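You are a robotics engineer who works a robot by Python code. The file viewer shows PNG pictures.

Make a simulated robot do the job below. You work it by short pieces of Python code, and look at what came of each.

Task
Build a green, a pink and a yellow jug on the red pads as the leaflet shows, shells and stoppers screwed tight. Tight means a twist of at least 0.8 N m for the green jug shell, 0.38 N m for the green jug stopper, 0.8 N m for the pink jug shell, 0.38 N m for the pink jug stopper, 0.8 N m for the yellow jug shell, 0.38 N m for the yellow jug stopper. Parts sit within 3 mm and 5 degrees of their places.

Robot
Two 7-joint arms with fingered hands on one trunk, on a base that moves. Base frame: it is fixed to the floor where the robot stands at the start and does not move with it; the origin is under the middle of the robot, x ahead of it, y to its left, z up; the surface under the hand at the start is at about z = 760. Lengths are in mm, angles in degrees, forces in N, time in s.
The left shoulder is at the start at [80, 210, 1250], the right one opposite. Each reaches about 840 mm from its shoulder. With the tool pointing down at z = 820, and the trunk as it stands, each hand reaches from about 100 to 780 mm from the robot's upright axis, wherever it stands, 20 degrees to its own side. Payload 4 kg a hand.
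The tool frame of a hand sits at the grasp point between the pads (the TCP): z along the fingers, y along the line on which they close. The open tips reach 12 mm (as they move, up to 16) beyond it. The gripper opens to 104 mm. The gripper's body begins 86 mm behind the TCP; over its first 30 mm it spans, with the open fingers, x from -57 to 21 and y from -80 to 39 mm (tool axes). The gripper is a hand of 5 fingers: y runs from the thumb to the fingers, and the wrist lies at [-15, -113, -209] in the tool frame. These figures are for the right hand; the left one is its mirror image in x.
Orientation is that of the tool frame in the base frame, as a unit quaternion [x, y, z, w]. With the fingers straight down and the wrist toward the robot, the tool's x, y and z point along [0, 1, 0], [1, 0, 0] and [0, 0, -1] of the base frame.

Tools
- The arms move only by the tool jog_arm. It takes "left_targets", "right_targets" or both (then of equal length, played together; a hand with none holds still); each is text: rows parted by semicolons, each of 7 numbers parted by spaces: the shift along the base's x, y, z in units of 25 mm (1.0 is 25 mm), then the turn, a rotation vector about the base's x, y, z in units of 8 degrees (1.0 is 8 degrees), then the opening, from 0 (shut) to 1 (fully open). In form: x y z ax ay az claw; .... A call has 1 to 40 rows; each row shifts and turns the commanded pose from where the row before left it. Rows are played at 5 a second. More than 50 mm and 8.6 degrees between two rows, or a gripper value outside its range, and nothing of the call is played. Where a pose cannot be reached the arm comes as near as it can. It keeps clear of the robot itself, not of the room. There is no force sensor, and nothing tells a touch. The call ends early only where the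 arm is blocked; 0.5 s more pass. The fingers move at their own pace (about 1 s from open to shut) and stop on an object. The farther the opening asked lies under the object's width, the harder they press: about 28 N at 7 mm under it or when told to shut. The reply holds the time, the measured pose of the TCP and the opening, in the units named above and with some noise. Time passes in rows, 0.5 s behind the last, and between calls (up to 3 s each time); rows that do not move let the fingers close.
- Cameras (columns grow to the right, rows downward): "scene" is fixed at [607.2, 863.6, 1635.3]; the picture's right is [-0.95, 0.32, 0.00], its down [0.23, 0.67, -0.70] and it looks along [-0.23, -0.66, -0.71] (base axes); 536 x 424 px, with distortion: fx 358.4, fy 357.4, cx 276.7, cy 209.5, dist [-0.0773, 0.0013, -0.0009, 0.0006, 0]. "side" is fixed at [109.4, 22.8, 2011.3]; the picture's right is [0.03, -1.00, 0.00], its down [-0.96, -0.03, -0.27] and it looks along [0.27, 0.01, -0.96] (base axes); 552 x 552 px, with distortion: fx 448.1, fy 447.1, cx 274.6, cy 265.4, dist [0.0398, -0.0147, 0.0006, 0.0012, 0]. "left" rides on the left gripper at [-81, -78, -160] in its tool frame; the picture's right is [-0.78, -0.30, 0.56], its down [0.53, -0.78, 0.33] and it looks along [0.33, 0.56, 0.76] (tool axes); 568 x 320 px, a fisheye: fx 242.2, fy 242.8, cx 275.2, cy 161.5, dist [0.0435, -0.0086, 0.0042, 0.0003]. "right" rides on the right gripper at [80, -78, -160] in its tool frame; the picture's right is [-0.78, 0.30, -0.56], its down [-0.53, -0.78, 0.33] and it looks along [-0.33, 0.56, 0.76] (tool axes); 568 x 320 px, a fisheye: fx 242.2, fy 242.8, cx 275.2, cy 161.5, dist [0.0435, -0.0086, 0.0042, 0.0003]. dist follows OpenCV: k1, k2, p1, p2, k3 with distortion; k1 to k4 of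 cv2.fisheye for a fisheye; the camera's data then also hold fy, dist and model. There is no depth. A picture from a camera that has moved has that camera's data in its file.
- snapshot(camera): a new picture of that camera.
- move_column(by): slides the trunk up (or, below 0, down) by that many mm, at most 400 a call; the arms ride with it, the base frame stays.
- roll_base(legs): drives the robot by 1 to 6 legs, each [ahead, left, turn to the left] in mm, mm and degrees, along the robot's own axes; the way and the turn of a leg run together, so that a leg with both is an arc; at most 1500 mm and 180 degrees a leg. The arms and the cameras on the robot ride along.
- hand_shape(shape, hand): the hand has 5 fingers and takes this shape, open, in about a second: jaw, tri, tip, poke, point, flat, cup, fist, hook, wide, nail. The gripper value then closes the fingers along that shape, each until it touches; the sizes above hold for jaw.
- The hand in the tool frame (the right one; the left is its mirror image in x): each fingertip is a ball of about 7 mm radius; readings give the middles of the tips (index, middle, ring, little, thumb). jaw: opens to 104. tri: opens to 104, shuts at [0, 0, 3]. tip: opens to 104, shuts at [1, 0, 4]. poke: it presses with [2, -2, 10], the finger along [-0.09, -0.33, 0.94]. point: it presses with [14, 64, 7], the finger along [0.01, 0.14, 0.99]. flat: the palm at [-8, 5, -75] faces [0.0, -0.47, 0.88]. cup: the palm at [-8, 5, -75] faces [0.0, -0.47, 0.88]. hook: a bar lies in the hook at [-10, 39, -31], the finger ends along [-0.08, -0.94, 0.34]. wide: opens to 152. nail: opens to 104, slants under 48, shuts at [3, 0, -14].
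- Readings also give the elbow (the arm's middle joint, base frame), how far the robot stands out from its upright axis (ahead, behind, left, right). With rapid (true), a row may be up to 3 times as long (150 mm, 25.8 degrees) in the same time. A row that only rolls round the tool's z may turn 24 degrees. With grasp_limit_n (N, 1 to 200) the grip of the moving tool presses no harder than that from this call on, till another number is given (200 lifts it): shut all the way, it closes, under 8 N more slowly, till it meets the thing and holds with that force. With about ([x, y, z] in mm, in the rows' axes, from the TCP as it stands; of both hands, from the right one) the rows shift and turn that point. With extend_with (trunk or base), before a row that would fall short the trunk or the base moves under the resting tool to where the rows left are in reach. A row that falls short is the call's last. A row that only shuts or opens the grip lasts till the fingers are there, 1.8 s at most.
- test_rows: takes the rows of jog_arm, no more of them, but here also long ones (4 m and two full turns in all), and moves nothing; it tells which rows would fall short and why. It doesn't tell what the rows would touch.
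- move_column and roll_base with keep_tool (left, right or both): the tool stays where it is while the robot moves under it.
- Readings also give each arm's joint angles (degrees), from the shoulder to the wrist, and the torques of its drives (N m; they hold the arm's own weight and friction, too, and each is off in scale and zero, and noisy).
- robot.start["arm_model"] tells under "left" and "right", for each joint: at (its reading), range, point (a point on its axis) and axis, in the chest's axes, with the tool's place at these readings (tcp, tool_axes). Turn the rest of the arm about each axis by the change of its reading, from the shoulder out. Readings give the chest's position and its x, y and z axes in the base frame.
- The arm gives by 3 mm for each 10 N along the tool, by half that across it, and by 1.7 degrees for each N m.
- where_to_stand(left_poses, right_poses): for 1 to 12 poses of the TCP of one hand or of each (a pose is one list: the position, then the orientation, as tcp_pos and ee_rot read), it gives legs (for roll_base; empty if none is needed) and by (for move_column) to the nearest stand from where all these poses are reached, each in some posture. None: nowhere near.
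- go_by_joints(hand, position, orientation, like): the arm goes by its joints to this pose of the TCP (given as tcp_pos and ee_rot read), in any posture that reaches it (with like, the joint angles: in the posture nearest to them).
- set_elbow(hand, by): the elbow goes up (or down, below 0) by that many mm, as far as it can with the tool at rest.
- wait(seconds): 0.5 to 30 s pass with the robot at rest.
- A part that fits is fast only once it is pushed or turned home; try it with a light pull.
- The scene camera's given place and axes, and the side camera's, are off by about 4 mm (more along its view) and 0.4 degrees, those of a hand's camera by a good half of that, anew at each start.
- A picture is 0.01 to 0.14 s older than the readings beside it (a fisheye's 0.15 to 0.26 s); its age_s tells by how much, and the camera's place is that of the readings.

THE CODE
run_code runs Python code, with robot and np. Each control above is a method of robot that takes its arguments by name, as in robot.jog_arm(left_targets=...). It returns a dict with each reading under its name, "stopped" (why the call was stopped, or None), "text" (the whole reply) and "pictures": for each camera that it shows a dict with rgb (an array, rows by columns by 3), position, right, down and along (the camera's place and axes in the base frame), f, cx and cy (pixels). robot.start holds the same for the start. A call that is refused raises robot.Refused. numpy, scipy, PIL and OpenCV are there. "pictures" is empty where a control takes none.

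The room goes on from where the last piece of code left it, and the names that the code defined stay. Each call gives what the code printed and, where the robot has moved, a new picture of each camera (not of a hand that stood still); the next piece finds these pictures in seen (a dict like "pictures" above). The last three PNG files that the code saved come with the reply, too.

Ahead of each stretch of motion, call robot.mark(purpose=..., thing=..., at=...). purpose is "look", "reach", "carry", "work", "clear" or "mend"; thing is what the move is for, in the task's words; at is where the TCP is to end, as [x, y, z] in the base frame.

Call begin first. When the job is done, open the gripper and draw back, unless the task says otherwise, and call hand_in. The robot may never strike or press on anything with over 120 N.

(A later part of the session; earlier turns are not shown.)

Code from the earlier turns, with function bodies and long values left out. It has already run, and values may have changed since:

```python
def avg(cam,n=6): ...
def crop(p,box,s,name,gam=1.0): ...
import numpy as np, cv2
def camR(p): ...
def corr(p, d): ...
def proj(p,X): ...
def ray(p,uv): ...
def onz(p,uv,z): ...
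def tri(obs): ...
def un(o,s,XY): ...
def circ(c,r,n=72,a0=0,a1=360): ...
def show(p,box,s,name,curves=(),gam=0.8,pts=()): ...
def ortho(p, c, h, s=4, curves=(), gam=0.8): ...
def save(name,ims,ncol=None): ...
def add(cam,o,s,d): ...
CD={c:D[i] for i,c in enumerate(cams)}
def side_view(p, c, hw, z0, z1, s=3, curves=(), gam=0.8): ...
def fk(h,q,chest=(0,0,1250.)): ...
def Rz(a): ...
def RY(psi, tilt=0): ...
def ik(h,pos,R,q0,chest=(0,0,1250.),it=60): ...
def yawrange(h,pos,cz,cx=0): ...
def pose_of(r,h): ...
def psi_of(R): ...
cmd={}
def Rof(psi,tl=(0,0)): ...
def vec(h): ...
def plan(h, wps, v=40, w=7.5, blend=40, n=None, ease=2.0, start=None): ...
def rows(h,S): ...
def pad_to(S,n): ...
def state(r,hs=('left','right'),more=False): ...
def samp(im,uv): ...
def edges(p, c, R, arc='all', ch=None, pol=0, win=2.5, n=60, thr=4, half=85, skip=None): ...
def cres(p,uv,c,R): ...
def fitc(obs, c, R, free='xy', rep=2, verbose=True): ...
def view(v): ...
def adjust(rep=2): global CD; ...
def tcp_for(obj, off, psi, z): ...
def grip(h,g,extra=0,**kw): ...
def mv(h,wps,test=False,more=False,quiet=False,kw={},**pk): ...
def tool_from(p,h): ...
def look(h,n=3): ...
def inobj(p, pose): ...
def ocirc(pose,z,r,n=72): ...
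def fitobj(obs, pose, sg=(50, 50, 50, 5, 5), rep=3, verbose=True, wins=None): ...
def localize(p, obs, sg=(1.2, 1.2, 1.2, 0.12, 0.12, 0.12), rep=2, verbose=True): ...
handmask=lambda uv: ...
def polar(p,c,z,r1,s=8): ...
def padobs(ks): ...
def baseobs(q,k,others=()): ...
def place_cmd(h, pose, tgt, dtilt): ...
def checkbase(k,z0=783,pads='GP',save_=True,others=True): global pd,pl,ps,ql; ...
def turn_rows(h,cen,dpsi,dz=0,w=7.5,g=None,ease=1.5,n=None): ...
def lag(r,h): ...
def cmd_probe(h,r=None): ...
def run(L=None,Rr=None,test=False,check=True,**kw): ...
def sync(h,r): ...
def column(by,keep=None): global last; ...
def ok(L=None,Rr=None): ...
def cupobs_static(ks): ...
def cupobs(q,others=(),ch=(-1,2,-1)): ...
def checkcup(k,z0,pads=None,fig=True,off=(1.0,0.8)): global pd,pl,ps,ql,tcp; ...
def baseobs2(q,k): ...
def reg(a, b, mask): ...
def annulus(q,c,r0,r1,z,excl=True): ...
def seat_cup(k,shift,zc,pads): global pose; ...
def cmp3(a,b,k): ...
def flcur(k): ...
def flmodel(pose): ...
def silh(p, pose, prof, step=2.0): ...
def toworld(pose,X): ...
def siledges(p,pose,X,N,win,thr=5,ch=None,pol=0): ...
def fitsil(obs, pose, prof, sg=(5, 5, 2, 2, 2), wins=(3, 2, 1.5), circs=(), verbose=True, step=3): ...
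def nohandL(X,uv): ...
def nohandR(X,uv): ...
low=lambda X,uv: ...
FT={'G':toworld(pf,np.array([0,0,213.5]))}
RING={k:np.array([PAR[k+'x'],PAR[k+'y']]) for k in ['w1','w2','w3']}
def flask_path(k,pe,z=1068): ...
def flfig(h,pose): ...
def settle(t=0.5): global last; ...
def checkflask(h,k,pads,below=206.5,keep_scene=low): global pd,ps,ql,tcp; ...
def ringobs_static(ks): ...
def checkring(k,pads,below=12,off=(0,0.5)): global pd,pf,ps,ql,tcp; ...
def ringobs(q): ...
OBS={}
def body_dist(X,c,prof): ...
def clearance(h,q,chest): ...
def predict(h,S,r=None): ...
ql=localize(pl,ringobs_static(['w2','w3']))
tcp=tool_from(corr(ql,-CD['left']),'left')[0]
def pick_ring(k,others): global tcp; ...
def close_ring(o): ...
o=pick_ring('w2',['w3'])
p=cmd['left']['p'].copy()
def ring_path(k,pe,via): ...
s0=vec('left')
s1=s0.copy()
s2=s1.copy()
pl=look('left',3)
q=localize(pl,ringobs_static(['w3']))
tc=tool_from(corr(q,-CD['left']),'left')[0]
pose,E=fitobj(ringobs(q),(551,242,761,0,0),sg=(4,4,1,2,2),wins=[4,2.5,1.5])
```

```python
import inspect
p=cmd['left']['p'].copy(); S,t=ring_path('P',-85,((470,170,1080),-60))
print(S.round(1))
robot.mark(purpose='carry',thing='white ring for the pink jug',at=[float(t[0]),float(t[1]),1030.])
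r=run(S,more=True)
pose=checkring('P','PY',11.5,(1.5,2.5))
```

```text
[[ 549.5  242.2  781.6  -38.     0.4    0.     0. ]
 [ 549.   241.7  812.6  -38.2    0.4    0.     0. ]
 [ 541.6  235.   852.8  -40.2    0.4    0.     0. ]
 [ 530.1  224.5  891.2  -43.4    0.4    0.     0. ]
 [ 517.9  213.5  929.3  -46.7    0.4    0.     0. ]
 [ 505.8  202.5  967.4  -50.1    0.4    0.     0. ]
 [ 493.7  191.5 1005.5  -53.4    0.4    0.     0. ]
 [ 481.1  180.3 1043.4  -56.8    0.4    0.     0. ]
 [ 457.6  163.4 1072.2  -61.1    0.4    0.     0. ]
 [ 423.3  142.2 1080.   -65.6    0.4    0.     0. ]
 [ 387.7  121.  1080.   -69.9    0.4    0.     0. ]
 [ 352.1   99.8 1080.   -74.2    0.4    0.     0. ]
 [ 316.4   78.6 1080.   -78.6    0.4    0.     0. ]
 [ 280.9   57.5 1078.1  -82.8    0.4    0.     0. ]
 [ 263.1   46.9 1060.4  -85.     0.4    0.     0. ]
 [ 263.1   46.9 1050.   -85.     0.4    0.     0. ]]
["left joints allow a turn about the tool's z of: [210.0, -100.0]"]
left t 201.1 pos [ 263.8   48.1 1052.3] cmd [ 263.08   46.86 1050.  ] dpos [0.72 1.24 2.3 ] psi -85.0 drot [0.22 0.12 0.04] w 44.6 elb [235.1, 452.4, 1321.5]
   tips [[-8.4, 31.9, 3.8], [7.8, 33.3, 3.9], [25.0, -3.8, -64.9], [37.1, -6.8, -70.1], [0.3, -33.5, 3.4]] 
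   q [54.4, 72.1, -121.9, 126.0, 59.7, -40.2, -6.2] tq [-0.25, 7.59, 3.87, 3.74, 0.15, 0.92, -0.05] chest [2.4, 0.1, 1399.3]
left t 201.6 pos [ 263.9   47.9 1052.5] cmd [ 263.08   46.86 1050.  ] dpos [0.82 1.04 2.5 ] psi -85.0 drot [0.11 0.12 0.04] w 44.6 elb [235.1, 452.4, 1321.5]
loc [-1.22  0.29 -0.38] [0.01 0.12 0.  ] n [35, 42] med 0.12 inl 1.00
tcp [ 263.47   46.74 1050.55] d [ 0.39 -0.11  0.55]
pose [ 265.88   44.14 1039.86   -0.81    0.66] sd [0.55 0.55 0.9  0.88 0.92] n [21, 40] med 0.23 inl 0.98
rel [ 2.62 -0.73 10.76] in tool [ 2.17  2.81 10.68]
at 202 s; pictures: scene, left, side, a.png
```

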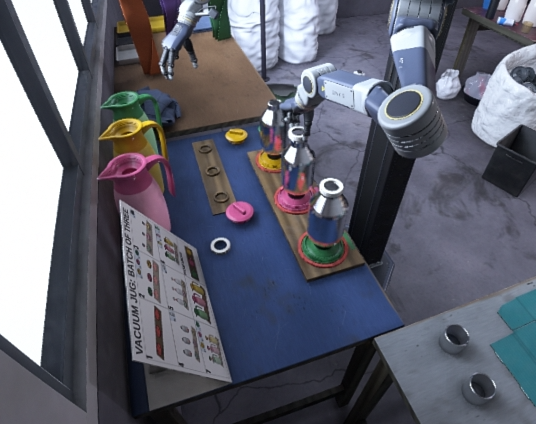

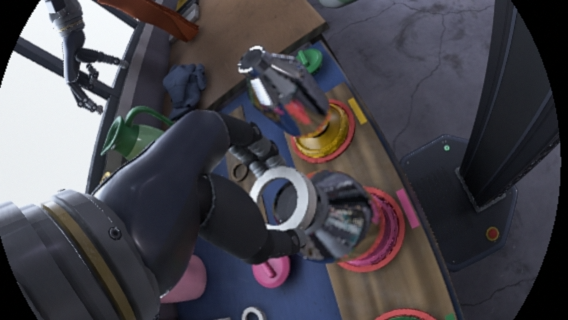

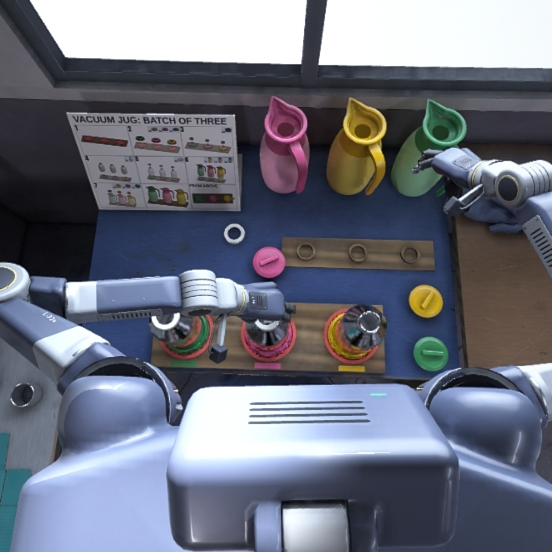

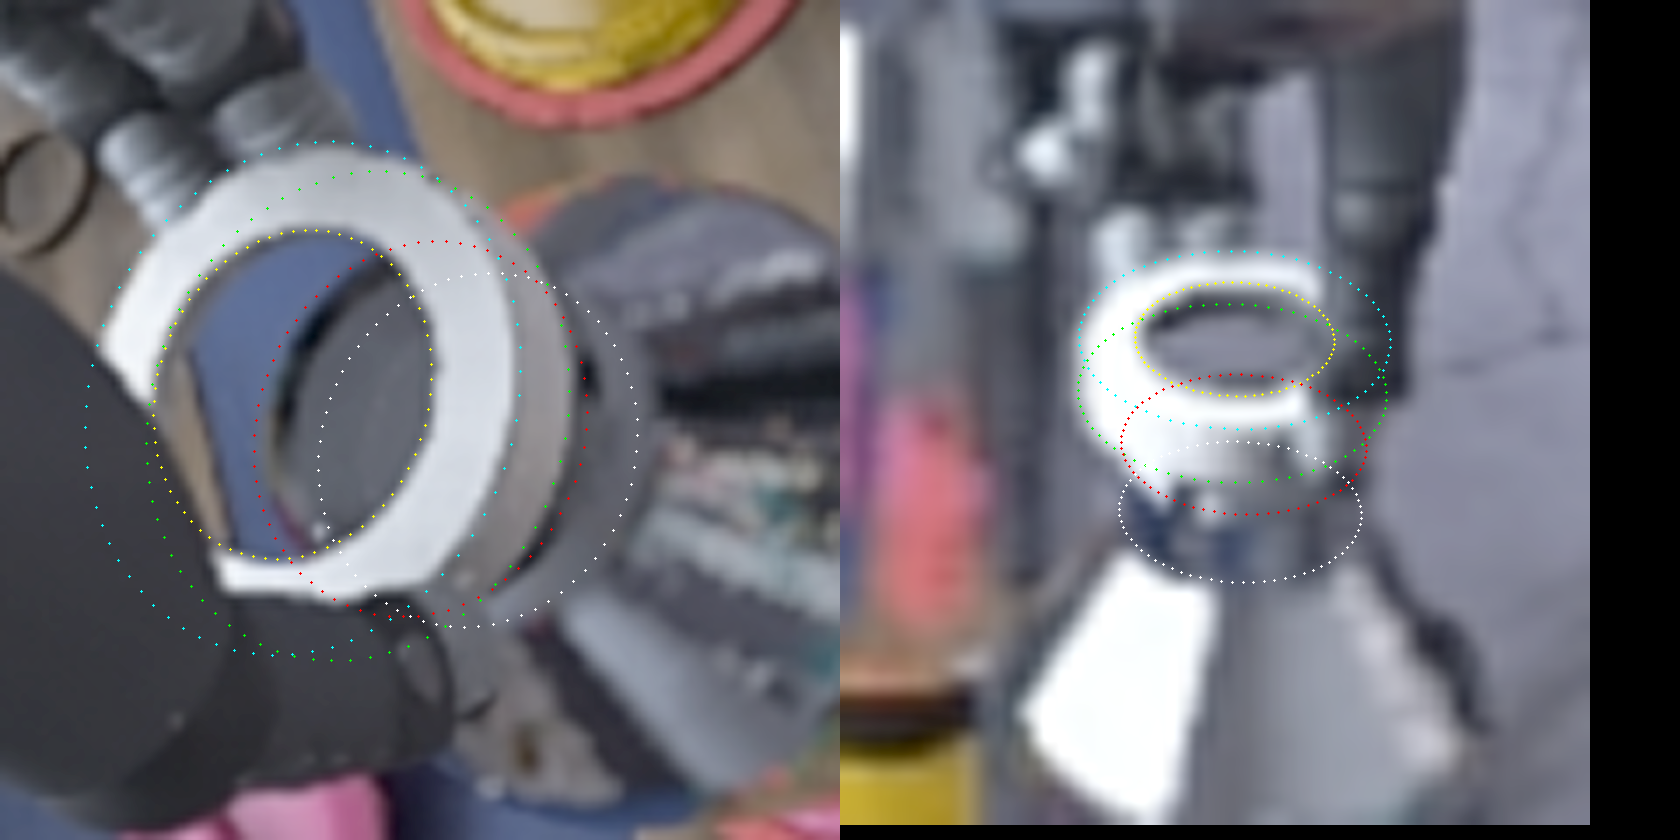

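```python
p=cmd['left']['p'].copy(); t=p+[-2.4,0.7,0]
S=plan('left',[((t[0],t[1],1043),),((t[0],t[1],1030),)],v=4,blend=2,ease=1.0)
r=run(S,more=True); state(settle(),['left'],more=True)
robot.mark(purpose='work',thing='white ring for the pink jug',at=[float(t[0]),float(t[1]),1029.])
r=mv('left',[((t[0],t[1],1026),)],v=2,ease=1,more=True)
pose=checkring('P','PY',11.0,(2,2.7))
```

```text
["left joints allow a turn about the tool's z of: [220.0, -110.0]"]
left t 203.5 pos [ 260.4   47.3 1030.3] cmd [ 260.68   47.56 1030.  ] dpos [-0.28 -0.26  0.3 ] psi -85.0 drot [0.22 0.12 0.04] w 44.6 elb [228.9, 453.8, 1307.4]
   tips [[-8.4, 31.9, 3.8], [7.9, 33.2, 3.6], [25.0, -3.8, -64.9], [37.1, -6.8, -70.1], [-0.9, -33.0, 2.6]] 
   q [55.2, 69.5, -125.4, 123.7, 56.5, -38.4, -7.2] tq [-1.0, 6.97, 3.9, 3.77, 0.02, 0.94, -0.04] chest [2.2, -0.1, 1399.3]
left t 204.0 pos [ 260.5   47.2 1030.3] cmd [ 260.68   47.56 1030.  ] dpos [-0.18 -0.36  0.3 ] psi -85.0 drot [0.11 0.12 0.04] w 44.6 elb [228.9, 453.8, 1307.4]
   tips [[-8.4, 31.9, 3.8], [7.9, 33.2, 3.6], [25.0, -3.8, -64.9], [37.1, -6.8, -70.1], [-0.9, -33.0, 2.6]] 
   q [55.2, 69.5, -125.4, 123.7, 56.5, -38.4, -7.2] tq [-0.6, 7.31, 3.69, 3.84, 0.04, 0.9, -0.01] chest [2.3, -0.1, 1399.3]
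["left joints allow a turn about the tool's z of: [220.0, -110.0]"]
left t 205.0 pos [ 260.6   46.3 1029.8] cmd [ 260.68   47.56 1026.  ] dpos [-0.08 -1.26  3.8 ] psi -85.0 drot [-0.11 -0.12  0.16] w 44.6 elb [229.2, 452.5, 1304.1]
   tips [[-8.4, 31.9, 3.8], [7.9, 33.2, 3.6], [25.0, -3.8, -64.9], [37.1, -6.8, -70.1], [-0.9, -33.0, 2.6]] 
   q [55.2, 69.1, -125.6, 123.5, 56.1, -38.2, -7.2] tq [-1.03, 7.5, 2.77, 2.44, 0.05, 0.35, -0.02] chest [3.0, -0.1, 1399.6]
left t 205.5 pos [ 260.7   46.3 1029.8] cmd [ 260.68   47.56 1026.  ] dpos [ 0.02 -1.26  3.8 ] psi -85.0 drot [-0.11 -0.12  0.16] w 44.6 elb [229.2, 452.5, 1304.1]
loc [0.39 1.36 0.  ] [-0.09  0.02  0.03] n [36, 42] med 0.12 inl 1.00
tcp [ 260.9    45.98 1028.61] d [ 0.22 -1.58  2.61]
pose [ 263.4    43.41 1018.24   -1.02    0.48] sd [0.57 0.6  0.96 0.93 0.92] n [21, 40] med 0.16 inl 0.97
rel [  0.14  -1.46 -10.87] in tool [ 2.26  2.78 10.37]
at 206 s; pictures: scene, left, side, a.png
```

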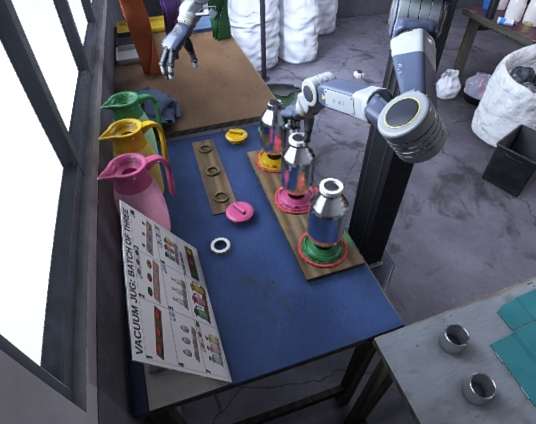

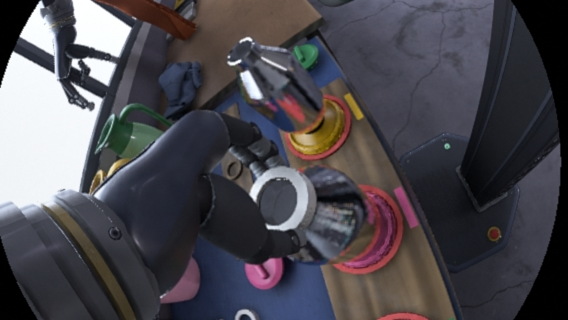

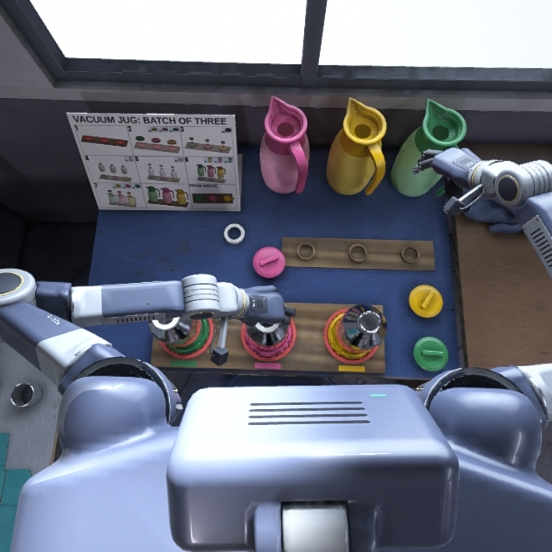

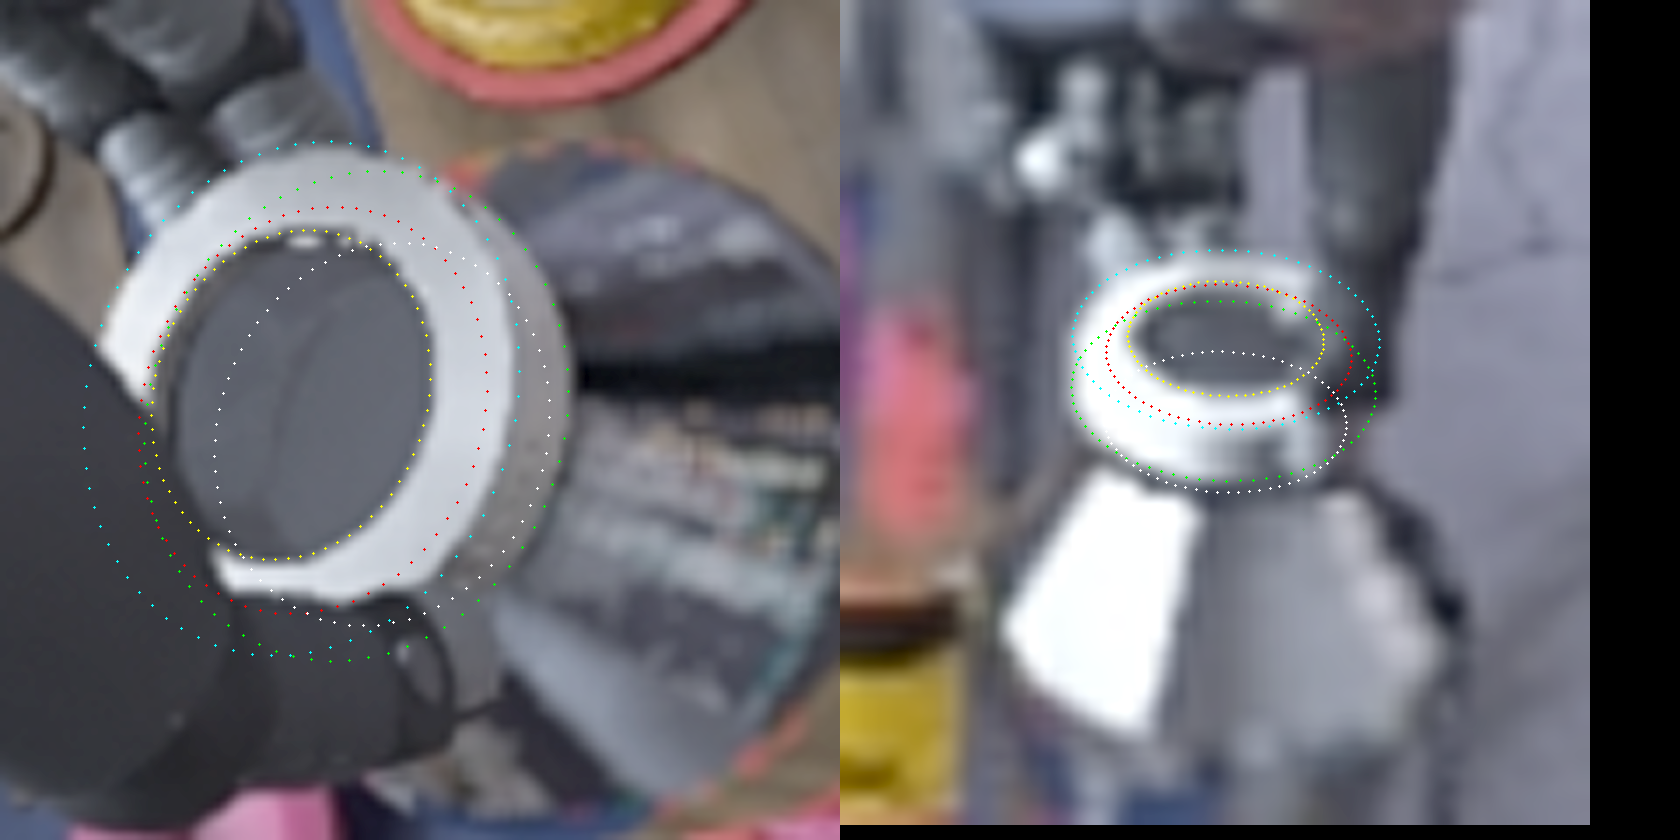

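```python
print(RING, {k:v[0] for k,v in OBS.items()})
p=cmd['left']['p'].copy()
s0=vec('left'); s0[2]=1029.5; s1=s0.copy(); s1[4]=0.78
for psi in (-40,-50,-60):
    t=tcp_for(RING['w3'],(0.3,1.2),psi,825)
    S=plan('left',[((p[0],p[1],1085),),((440,110,1085),-65),((t[0],t[1],880),psi),(t,)],v=42,blend=45,start=s1)
    S2=plan('left',[((t[0],t[1],772),)],start=S[-1])
    print(psi, ok(np.r_[[s0],[s1],S,S2],None)); predict('left',np.r_[S,S2])
```

```text
{'w1': array([510.21, 338.73]), 'w2': array([549.67, 245.33]), 'w3': array([552.34, 154.15])} {'G': array([262.24, 269.27]), 'P': array([262.12,  43.97]), 'Y': array([ 262.23, -181.29])}
-40 True
now {'upper': 'G 261', 'elbow': 'G 246', 'fore': 'G 177', 'wrist': 'G 170', 'cam': 'P 151'} [ 229.43  451.06 1305.13]
end {'upper': 'G 88', 'elbow': 'G 72', 'fore': 'G 37', 'wrist': 'G 110', 'cam': 'P 122'} [ 250.52  304.17 1171.76] err 0.0001 [ 23.57  40.57 -85.71  25.99 108.64 -22.16 -69.49]
-50 True
now {'upper': 'G 261', 'elbow': 'G 246', 'fore': 'G 177', 'wrist': 'G 170', 'cam': 'P 151'} [ 229.43  451.06 1305.13]
end {'upper': 'G 92', 'elbow': 'G 76', 'fore': 'G 47', 'wrist': 'G 124', 'cam': 'G 126'} [ 263.54  288.35 1175.76] err 0.0001 [ 17.99  42.17 -79.32  17.03 117.35 -31.78 -88.52]
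-60 True
now {'upper': 'G 261', 'elbow': 'G 246', 'fore': 'G 177', 'wrist': 'G 170', 'cam': 'P 151'} [ 229.43  451.06 1305.13]
end {'upper': 'G 102', 'elbow': 'G 86', 'fore': 'G 66', 'wrist': 'G 140', 'cam': 'G 118'} [ 285.33  257.55 1185.91] err 0.0047 [   8.29   45.36  -74.11    2.    126.06  -42.78 -105.44]
at 206 s; pictures: scene, side
```

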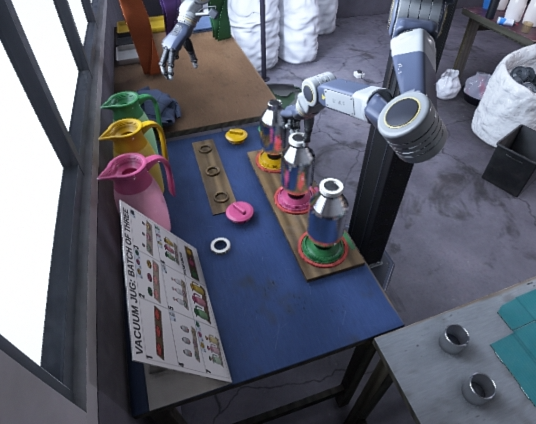

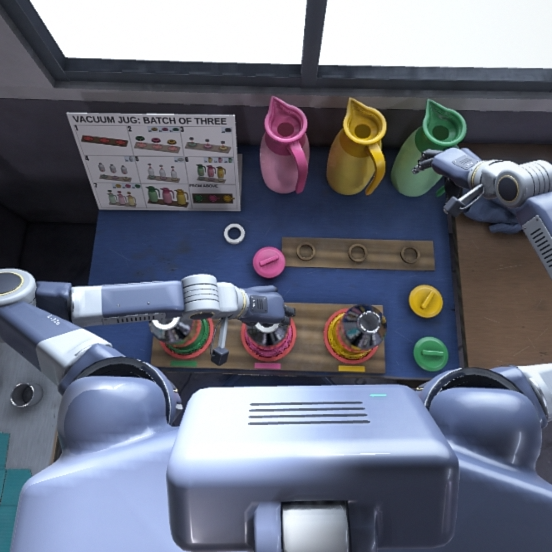

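```python
psi=-48
t=tcp_for(RING['w3'],(0.3,1.2),psi,825)
robot.mark(purpose='clear',thing='white ring for the pink jug',at=[float(p[0]),float(p[1]),1085.])
r=run(np.r_[[s0],[s1]],quiet=True)
robot.mark(purpose='reach',thing='white ring for the yellow jug',at=[float(t[0]),float(t[1]),773.])
S=plan('left',[((p[0],p[1],1085),),((440,110,1085),-65),((t[0],t[1],880),psi),(t,)],v=42,blend=45)
r=run(S,more=True); settle()
S2=plan('left',[((t[0],t[1],772),)]); predict('left',S2)
pl=look('left',4)
tcp=tool_from(corr(pl,-CD['left']),'left')[0]; print(tcp,tcp-cmd['left']['p'])
pose,E=fitobj(ringobs(pl),(*RING['w3'],761,0,0),sg=(4,4,1,.3,.3),wins=[4,2.5,1.5]); print(RY(psi).T@(pose[:3]-tcp))
cur=[ocirc(pose,12.3,29.3),ocirc(pose,12.3,19.7),ocirc(pose,0,29.3)]
u=proj(pl,pose[:3]); save('a.png',[show(pl,(u[0]-60,u[1]-60,u[0]+60,u[1]+60),7,None,cur,0.7)])
```

```text
["left joints allow a turn about the tool's z of: [220.0, -110.0]"]
["left joints allow a turn about the tool's z of: [30.0, 0.0]"]
left t 212.1 pos [552.4 152.  826.1] cmd [551.32 154.85 825.  ] dpos [ 1.08 -2.85  1.1 ] psi -48.0 drot [ 0.3  -0.13 -0.16] w 81.9 elb [251.4, 349.5, 1193.6]
   tips [[-9.5, 47.1, 3.8], [9.6, 48.2, 4.2], [24.5, -6.7, -56.6], [36.5, -8.7, -61.9], [0.1, -48.4, 2.8]] 
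   q [34.3, 47.0, -96.6, 42.6, 98.7, -27.4, -57.6] tq [-0.84, 12.4, 3.32, 3.07, 0.26, 0.46, 0.04] chest [3.1, 0.7, 1400.1]
now {'upper': 'G 122', 'elbow': 'G 106', 'fore': 'G 75', 'wrist': 'G 136', 'cam': 'P 130'} [ 252.32  349.7  1198.36]
end {'upper': 'G 89', 'elbow': 'G 73', 'fore': 'G 44', 'wrist': 'G 121', 'cam': 'G 127'} [ 258.97  291.11 1173.32] err 0.0001 [ 18.98  41.36 -78.24  18.92 113.71 -30.04 -84.97]
[550.62 154.45 824.49] [-0.7  -0.39 -0.51]
pose [550.54 154.74 762.02  -0.01  -0.12] sd [0.37 0.15 0.66 0.29 0.28] n [50, 48] med 0.25 inl 0.92
[ 0.13 -0.26 62.47]
at 213 s; pictures: scene, left, side, a.png
```

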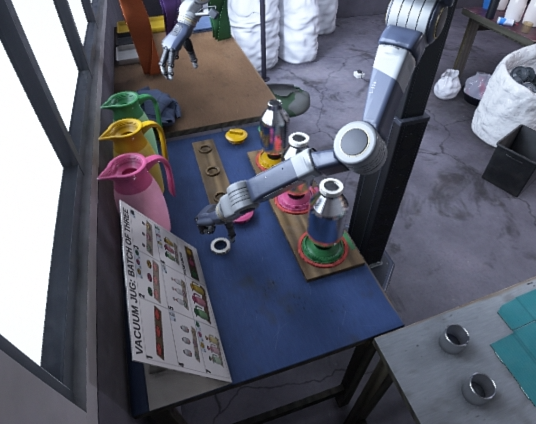

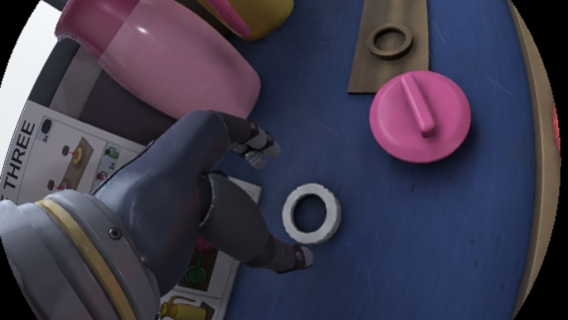

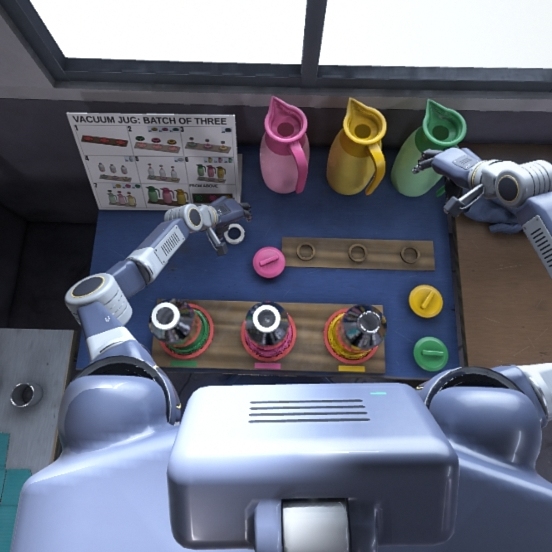

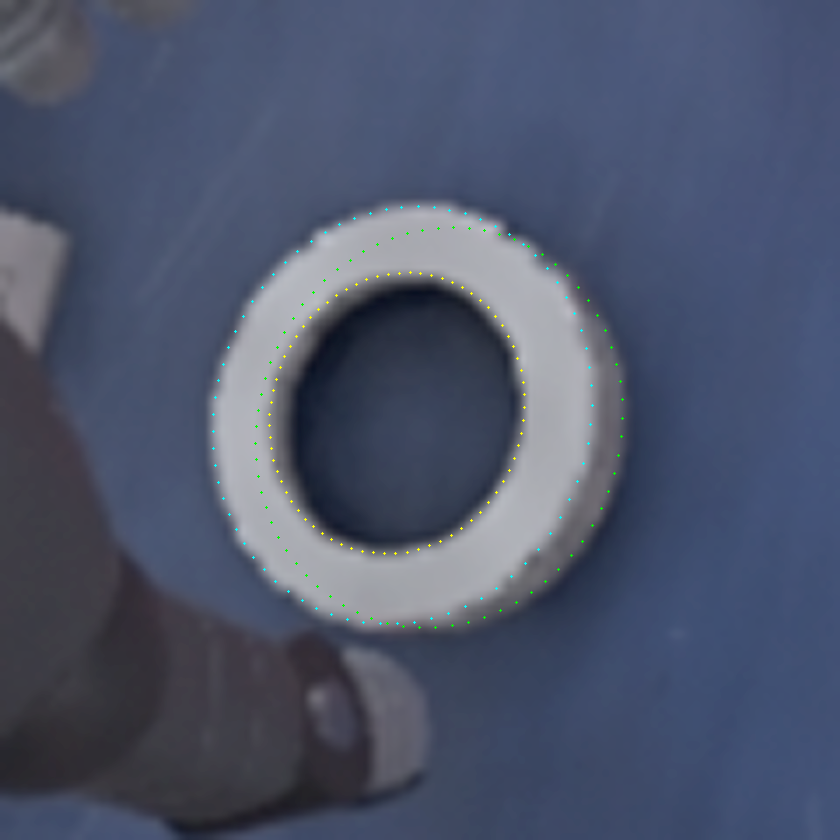

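```python
p=cmd['left']['p'].copy(); psi=cmd['left']['psi']
d=RY(psi)@np.array([0.13-0.5,-0.26-1.3,0]); t=p+d; t[2]=773.0
S=plan('left',[((t[0],t[1],t[2]+15),None,0.77),(t,None,0.76)],v=14,blend=6,ease=1.5)
r=run(np.r_[S,S[-1:]],more=True); print(clearance('left',r['left_joint angles'],r['chest position']))
pl=look('left',4)
tcp=tool_from(corr(pl,-CD['left']),'left')[0]; print(tcp,tcp-cmd['left']['p'])
pose,E=fitobj(ringobs(pl),(550.6,154.7,761,0,0),sg=(4,4,2,.3,.3),wins=[4,2.5,1.5]); print(RY(psi).T@(pose[:3]-tcp))
cur=[ocirc(pose,12.3,29.3),ocirc(pose,12.3,19.7),ocirc(pose,0,29.3)]
u=proj(pl,pose[:3]); save('a.png',[show(pl,(u[0]-70,u[1]-70,u[0]+60,u[1]+60),7,None,cur,0.7)])
```

```text
["left joints allow a turn about the tool's z of: [10.0, -10.0]"]
left t 214.1 pos [552.3 155.9 773.7] cmd [550.   155.76 773.  ] dpos [2.3  0.14 0.7 ] psi -48.0 drot [ 0.26 -0.02 -0.16] w 79.7 elb [252.8, 299.3, 1171.0]
   tips [[-8.5, 45.4, 4.0], [8.7, 46.7, 3.0], [24.5, -6.7, -56.6], [36.5, -8.7, -61.9], [0.1, -47.9, 3.5]] 
   q [21.6, 41.1, -79.6, 22.5, 109.9, -29.4, -81.7] tq [-0.27, 12.34, 1.78, 3.3, 0.38, 0.28, 0.04] chest [3.3, 0.4, 1400.1]
({'upper': 'G 89', 'elbow': 'G 73', 'fore': 'G 43', 'wrist': 'G 120', 'cam': 'G 126'}, array([ 254.49,  298.79, 1172.76]))
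[550.56 155.25 772.59] [ 0.56 -0.5  -0.41]
pose [551.32 152.56 760.79   0.02  -0.04] sd [0.52 0.17 0.73 0.29 0.28] n [26, 45] med 0.36 inl 0.82
[-1.23  2.51 11.8 ]
at 214 s; pictures: scene, left, side, a.png
```

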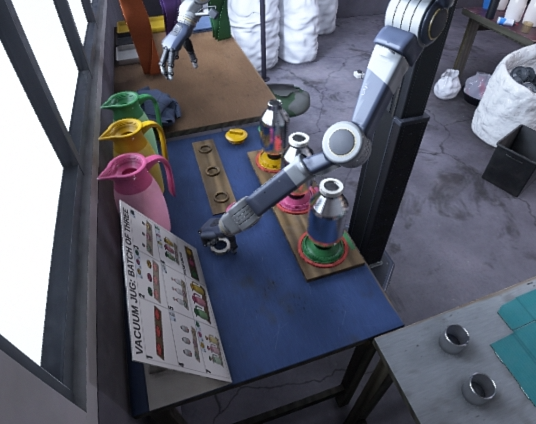

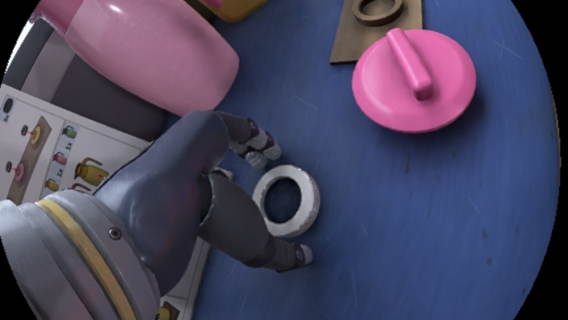

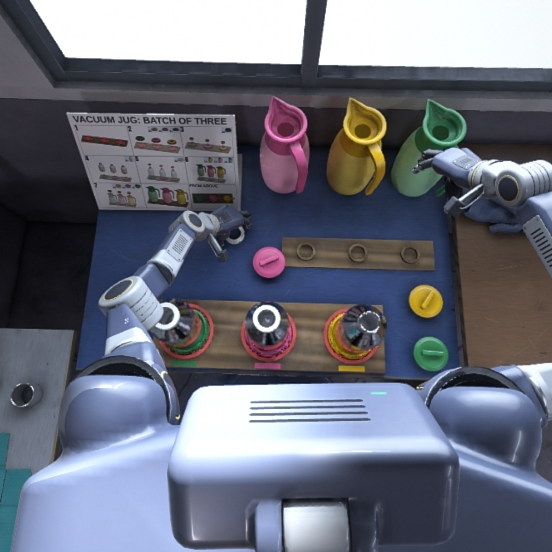

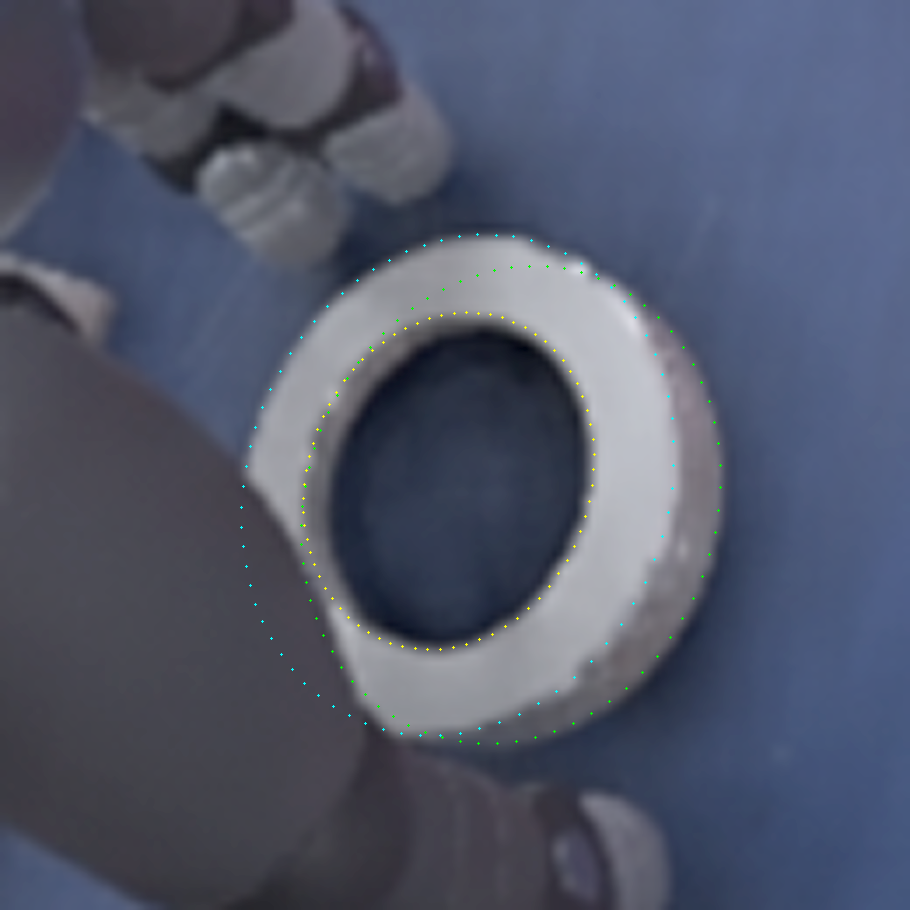

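```python
p=cmd['left']['p'].copy()
t=p+RY(psi)@np.array([-1.6,0.8,0.5])
s=vec('left'); s[:3]=t; s[4]=0.68; s2=s.copy(); s2[4]=0.35
r=run(np.array([s,s2]),more=True)
pl=look('left',4)
tcp=tool_from(corr(pl,-CD['left']),'left')[0]; print(tcp,tcp-cmd['left']['p'])
pose,E=fitobj(ringobs(pl),(551.3,153,761,0,0),sg=(4,4,2,2,2),wins=[4,2.5,1.5]); print(RY(psi).T@(pose[:3]-tcp))
cur=[ocirc(pose,12.3,29.3),ocirc(pose,12.3,19.7),ocirc(pose,0,29.3)]
u=proj(pl,pose[:3]); save('a.png',[show(pl,(u[0]-70,u[1]-70,u[0]+60,u[1]+60),7,None,cur,0.7)])
p=cmd['left']['p'].copy()
for pe in (-70,-85):
    t=tcp_for(FT['Y'],(2,2.7),pe,1050)
    S=plan('left',[((p[0],p[1],830),),((480,60,1085),-60),((t[0],t[1],1085),pe),(t,)],v=42,blend=50)
    print(pe,ok(S,None)); predict('left',S)
```

```text
["left joints allow a turn about the tool's z of: [10.0, -10.0]"]
left t 215.6 pos [551.  153.5 772.5] cmd [549.35 154.09 772.5 ] dpos [ 1.65 -0.59  0.  ] psi -48.0 drot [ 0.25 -0.02 -0.06] w 45.9 elb [252.9, 299.8, 1168.6]
   tips [[-9.7, 32.6, 4.7], [8.7, 33.8, 4.1], [24.8, -6.9, -61.4], [36.2, -6.6, -66.8], [-1.3, -32.8, 3.1]] 
   q [21.5, 41.0, -79.7, 22.7, 109.6, -29.1, -81.2] tq [-0.45, 13.07, 1.75, 3.0, 0.34, 0.23, 0.03] chest [3.2, 0.4, 1400.1]
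[551.07 152.88 772.57] [ 1.72 -1.21  0.07]
pose [553.64 153.38 759.25   2.43   4.31] sd [0.86 0.31 1.13 1.07 0.85] n [19, 39] med 0.31 inl 0.76
[ 2.24  1.35 13.32]
-70 True
now {'upper': 'G 88', 'elbow': 'G 72', 'fore': 'G 42', 'wrist': 'G 120', 'cam': 'G 126'} [ 254.2   298.36 1172.44]
end {'upper': 'G 197', 'elbow': 'G 181', 'fore': 'P 187', 'wrist': 'Y 191', 'cam': 'Y 169'} [ 350.7   209.07 1269.12] err 0.0000 [  -4.13   63.2  -100.07  101.58   35.52  -58.78   47.25]
-85 True
now {'upper': 'G 88', 'elbow': 'G 72', 'fore': 'G 42', 'wrist': 'G 120', 'cam': 'G 126'} [ 254.2   298.36 1172.44]
end {'upper': 'G 215', 'elbow': 'G 199', 'fore': 'P 191', 'wrist': 'P 189', 'cam': 'Y 169'} [ 358.45  219.38 1286.93] err 0.0000 [  -1.86   66.85 -101.27   98.71   49.96  -48.73   25.96]
at 216 s; pictures: scene, left, side, a.png
```

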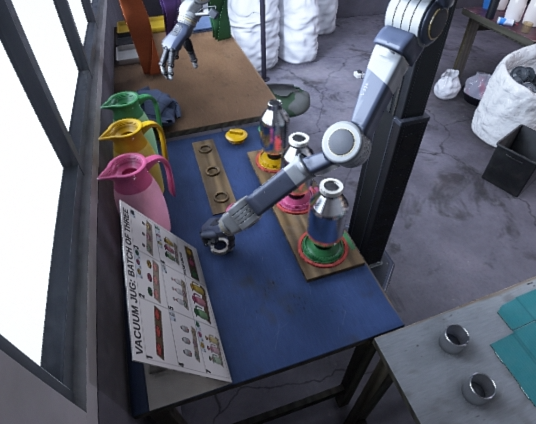

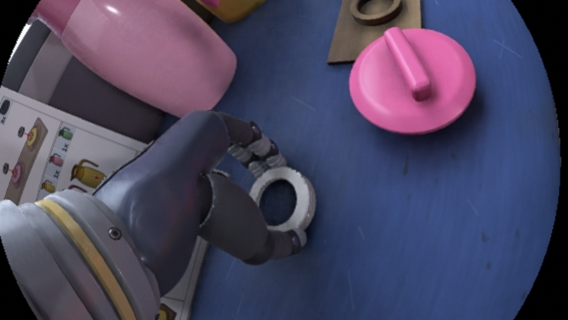

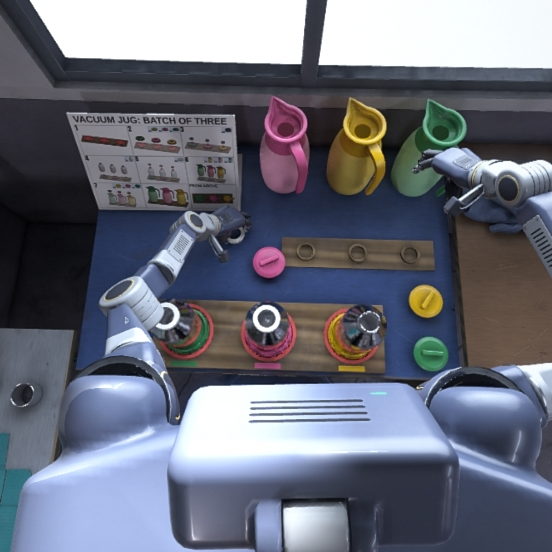

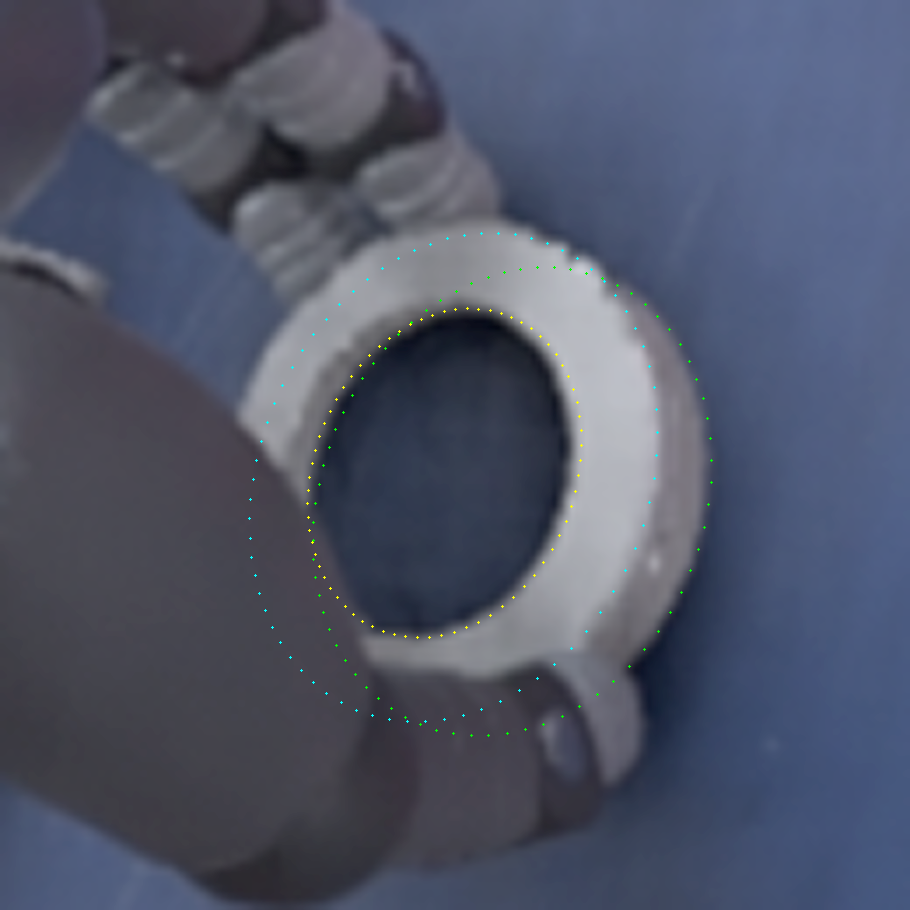

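```python
c0=tcp+RY(psi)@np.array([1.5,3.2,11.2])
pose,E=fitobj(ringobs(pl),(*c0,0,0),sg=(3,3,1.0,2,2),wins=[2.5,2,1.5,1.5],rep=4); print(RY(psi).T@(pose[:3]-tcp))
cur=[ocirc(pose,12.3,29.7),ocirc(pose,12.3,19.4),ocirc(pose,0,29.7)]
save('a.png',[show(pl,(235,145,345,255),8,None,cur,0.55),show(ql,(235,145,345,255),8,None,[],0.9)])
```

```text
pose [555.03 153.03 762.02   0.28  -1.35] sd [0.65 0.36 0.8  1.25 0.84] n [21, 36] med 0.26 inl 0.81
[ 3.04  2.54 10.55]
at 216 s; pictures: a.png
```

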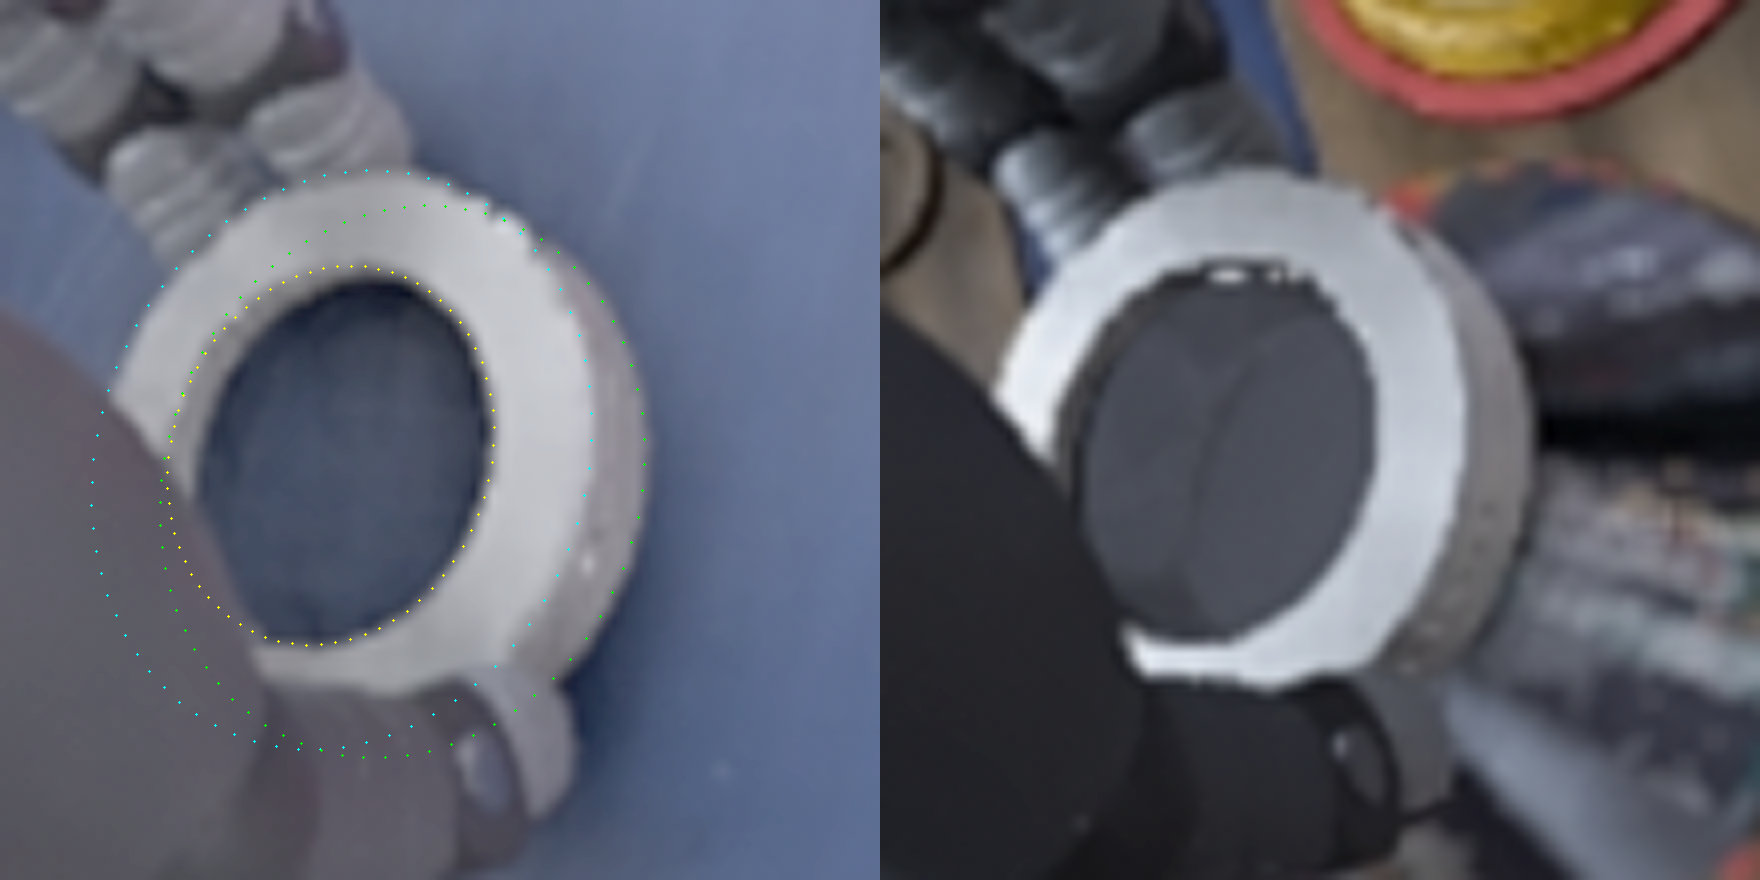

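```python
p=cmd['left']['p'].copy(); pe=-82
t=tcp_for(FT['Y'],(2.4,2.7),pe,1050)
S=plan('left',[((p[0],p[1],830),),((480,60,1085),-60),((t[0],t[1],1085),pe),(t,)],v=42,blend=50)
robot.mark(purpose='carry',thing='white ring for the yellow jug',at=[float(t[0]),float(t[1]),1030.])
r=run(S,more=True)
pose=checkring('Y','Y',10.8,(2.4,2.7))
```

```text
["left joints allow a turn about the tool's z of: [180.0, -150.0]"]
left t 219.8 pos [ 260.7 -181.3 1049.9] cmd [ 261.14 -180.31 1050.  ] dpos [-0.44 -0.99 -0.1 ] psi -82.0 drot [ 0.11  0.01 -0.2 ] w 44.8 elb [362.3, 214.3, 1296.6]
   tips [[-9.5, 31.3, 4.5], [8.4, 33.1, 4.3], [25.3, -3.8, -65.7], [37.5, -6.5, -70.4], [0.7, -32.7, 2.6]] 
   q [-3.2, 68.6, -102.8, 99.5, 47.0, -49.2, 33.2] tq [-0.85, 9.93, 5.86, 2.19, -0.27, 0.87, -0.01] chest [4.0, -2.0, 1401.7]
left t 220.3 pos [ 260.3 -181.7 1050.1] cmd [ 261.14 -180.31 1050.  ] dpos [-0.84 -1.39  0.1 ] psi -82.0 drot [ 0.   0.  -0.2] w 44.8 elb [359.8, 212.8, 1298.1]
loc [ 0.92 -0.25  0.24] [-0.   -0.07  0.02] n [35] med 0.10 inl 1.00
tcp [ 260.07 -182.77 1048.99] d [-1.08 -2.46 -1.01]
pose [ 264.49 -184.72 1038.36   -0.88    0.22] sd [0.59 0.57 0.95 0.98 0.95] n [19, 36] med 0.14 inl 0.96
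rel [ 0.59 -2.08  9.34] in tool [ 4.11  2.55 10.63]
at 220 s; pictures: scene, left, side, a.png
```

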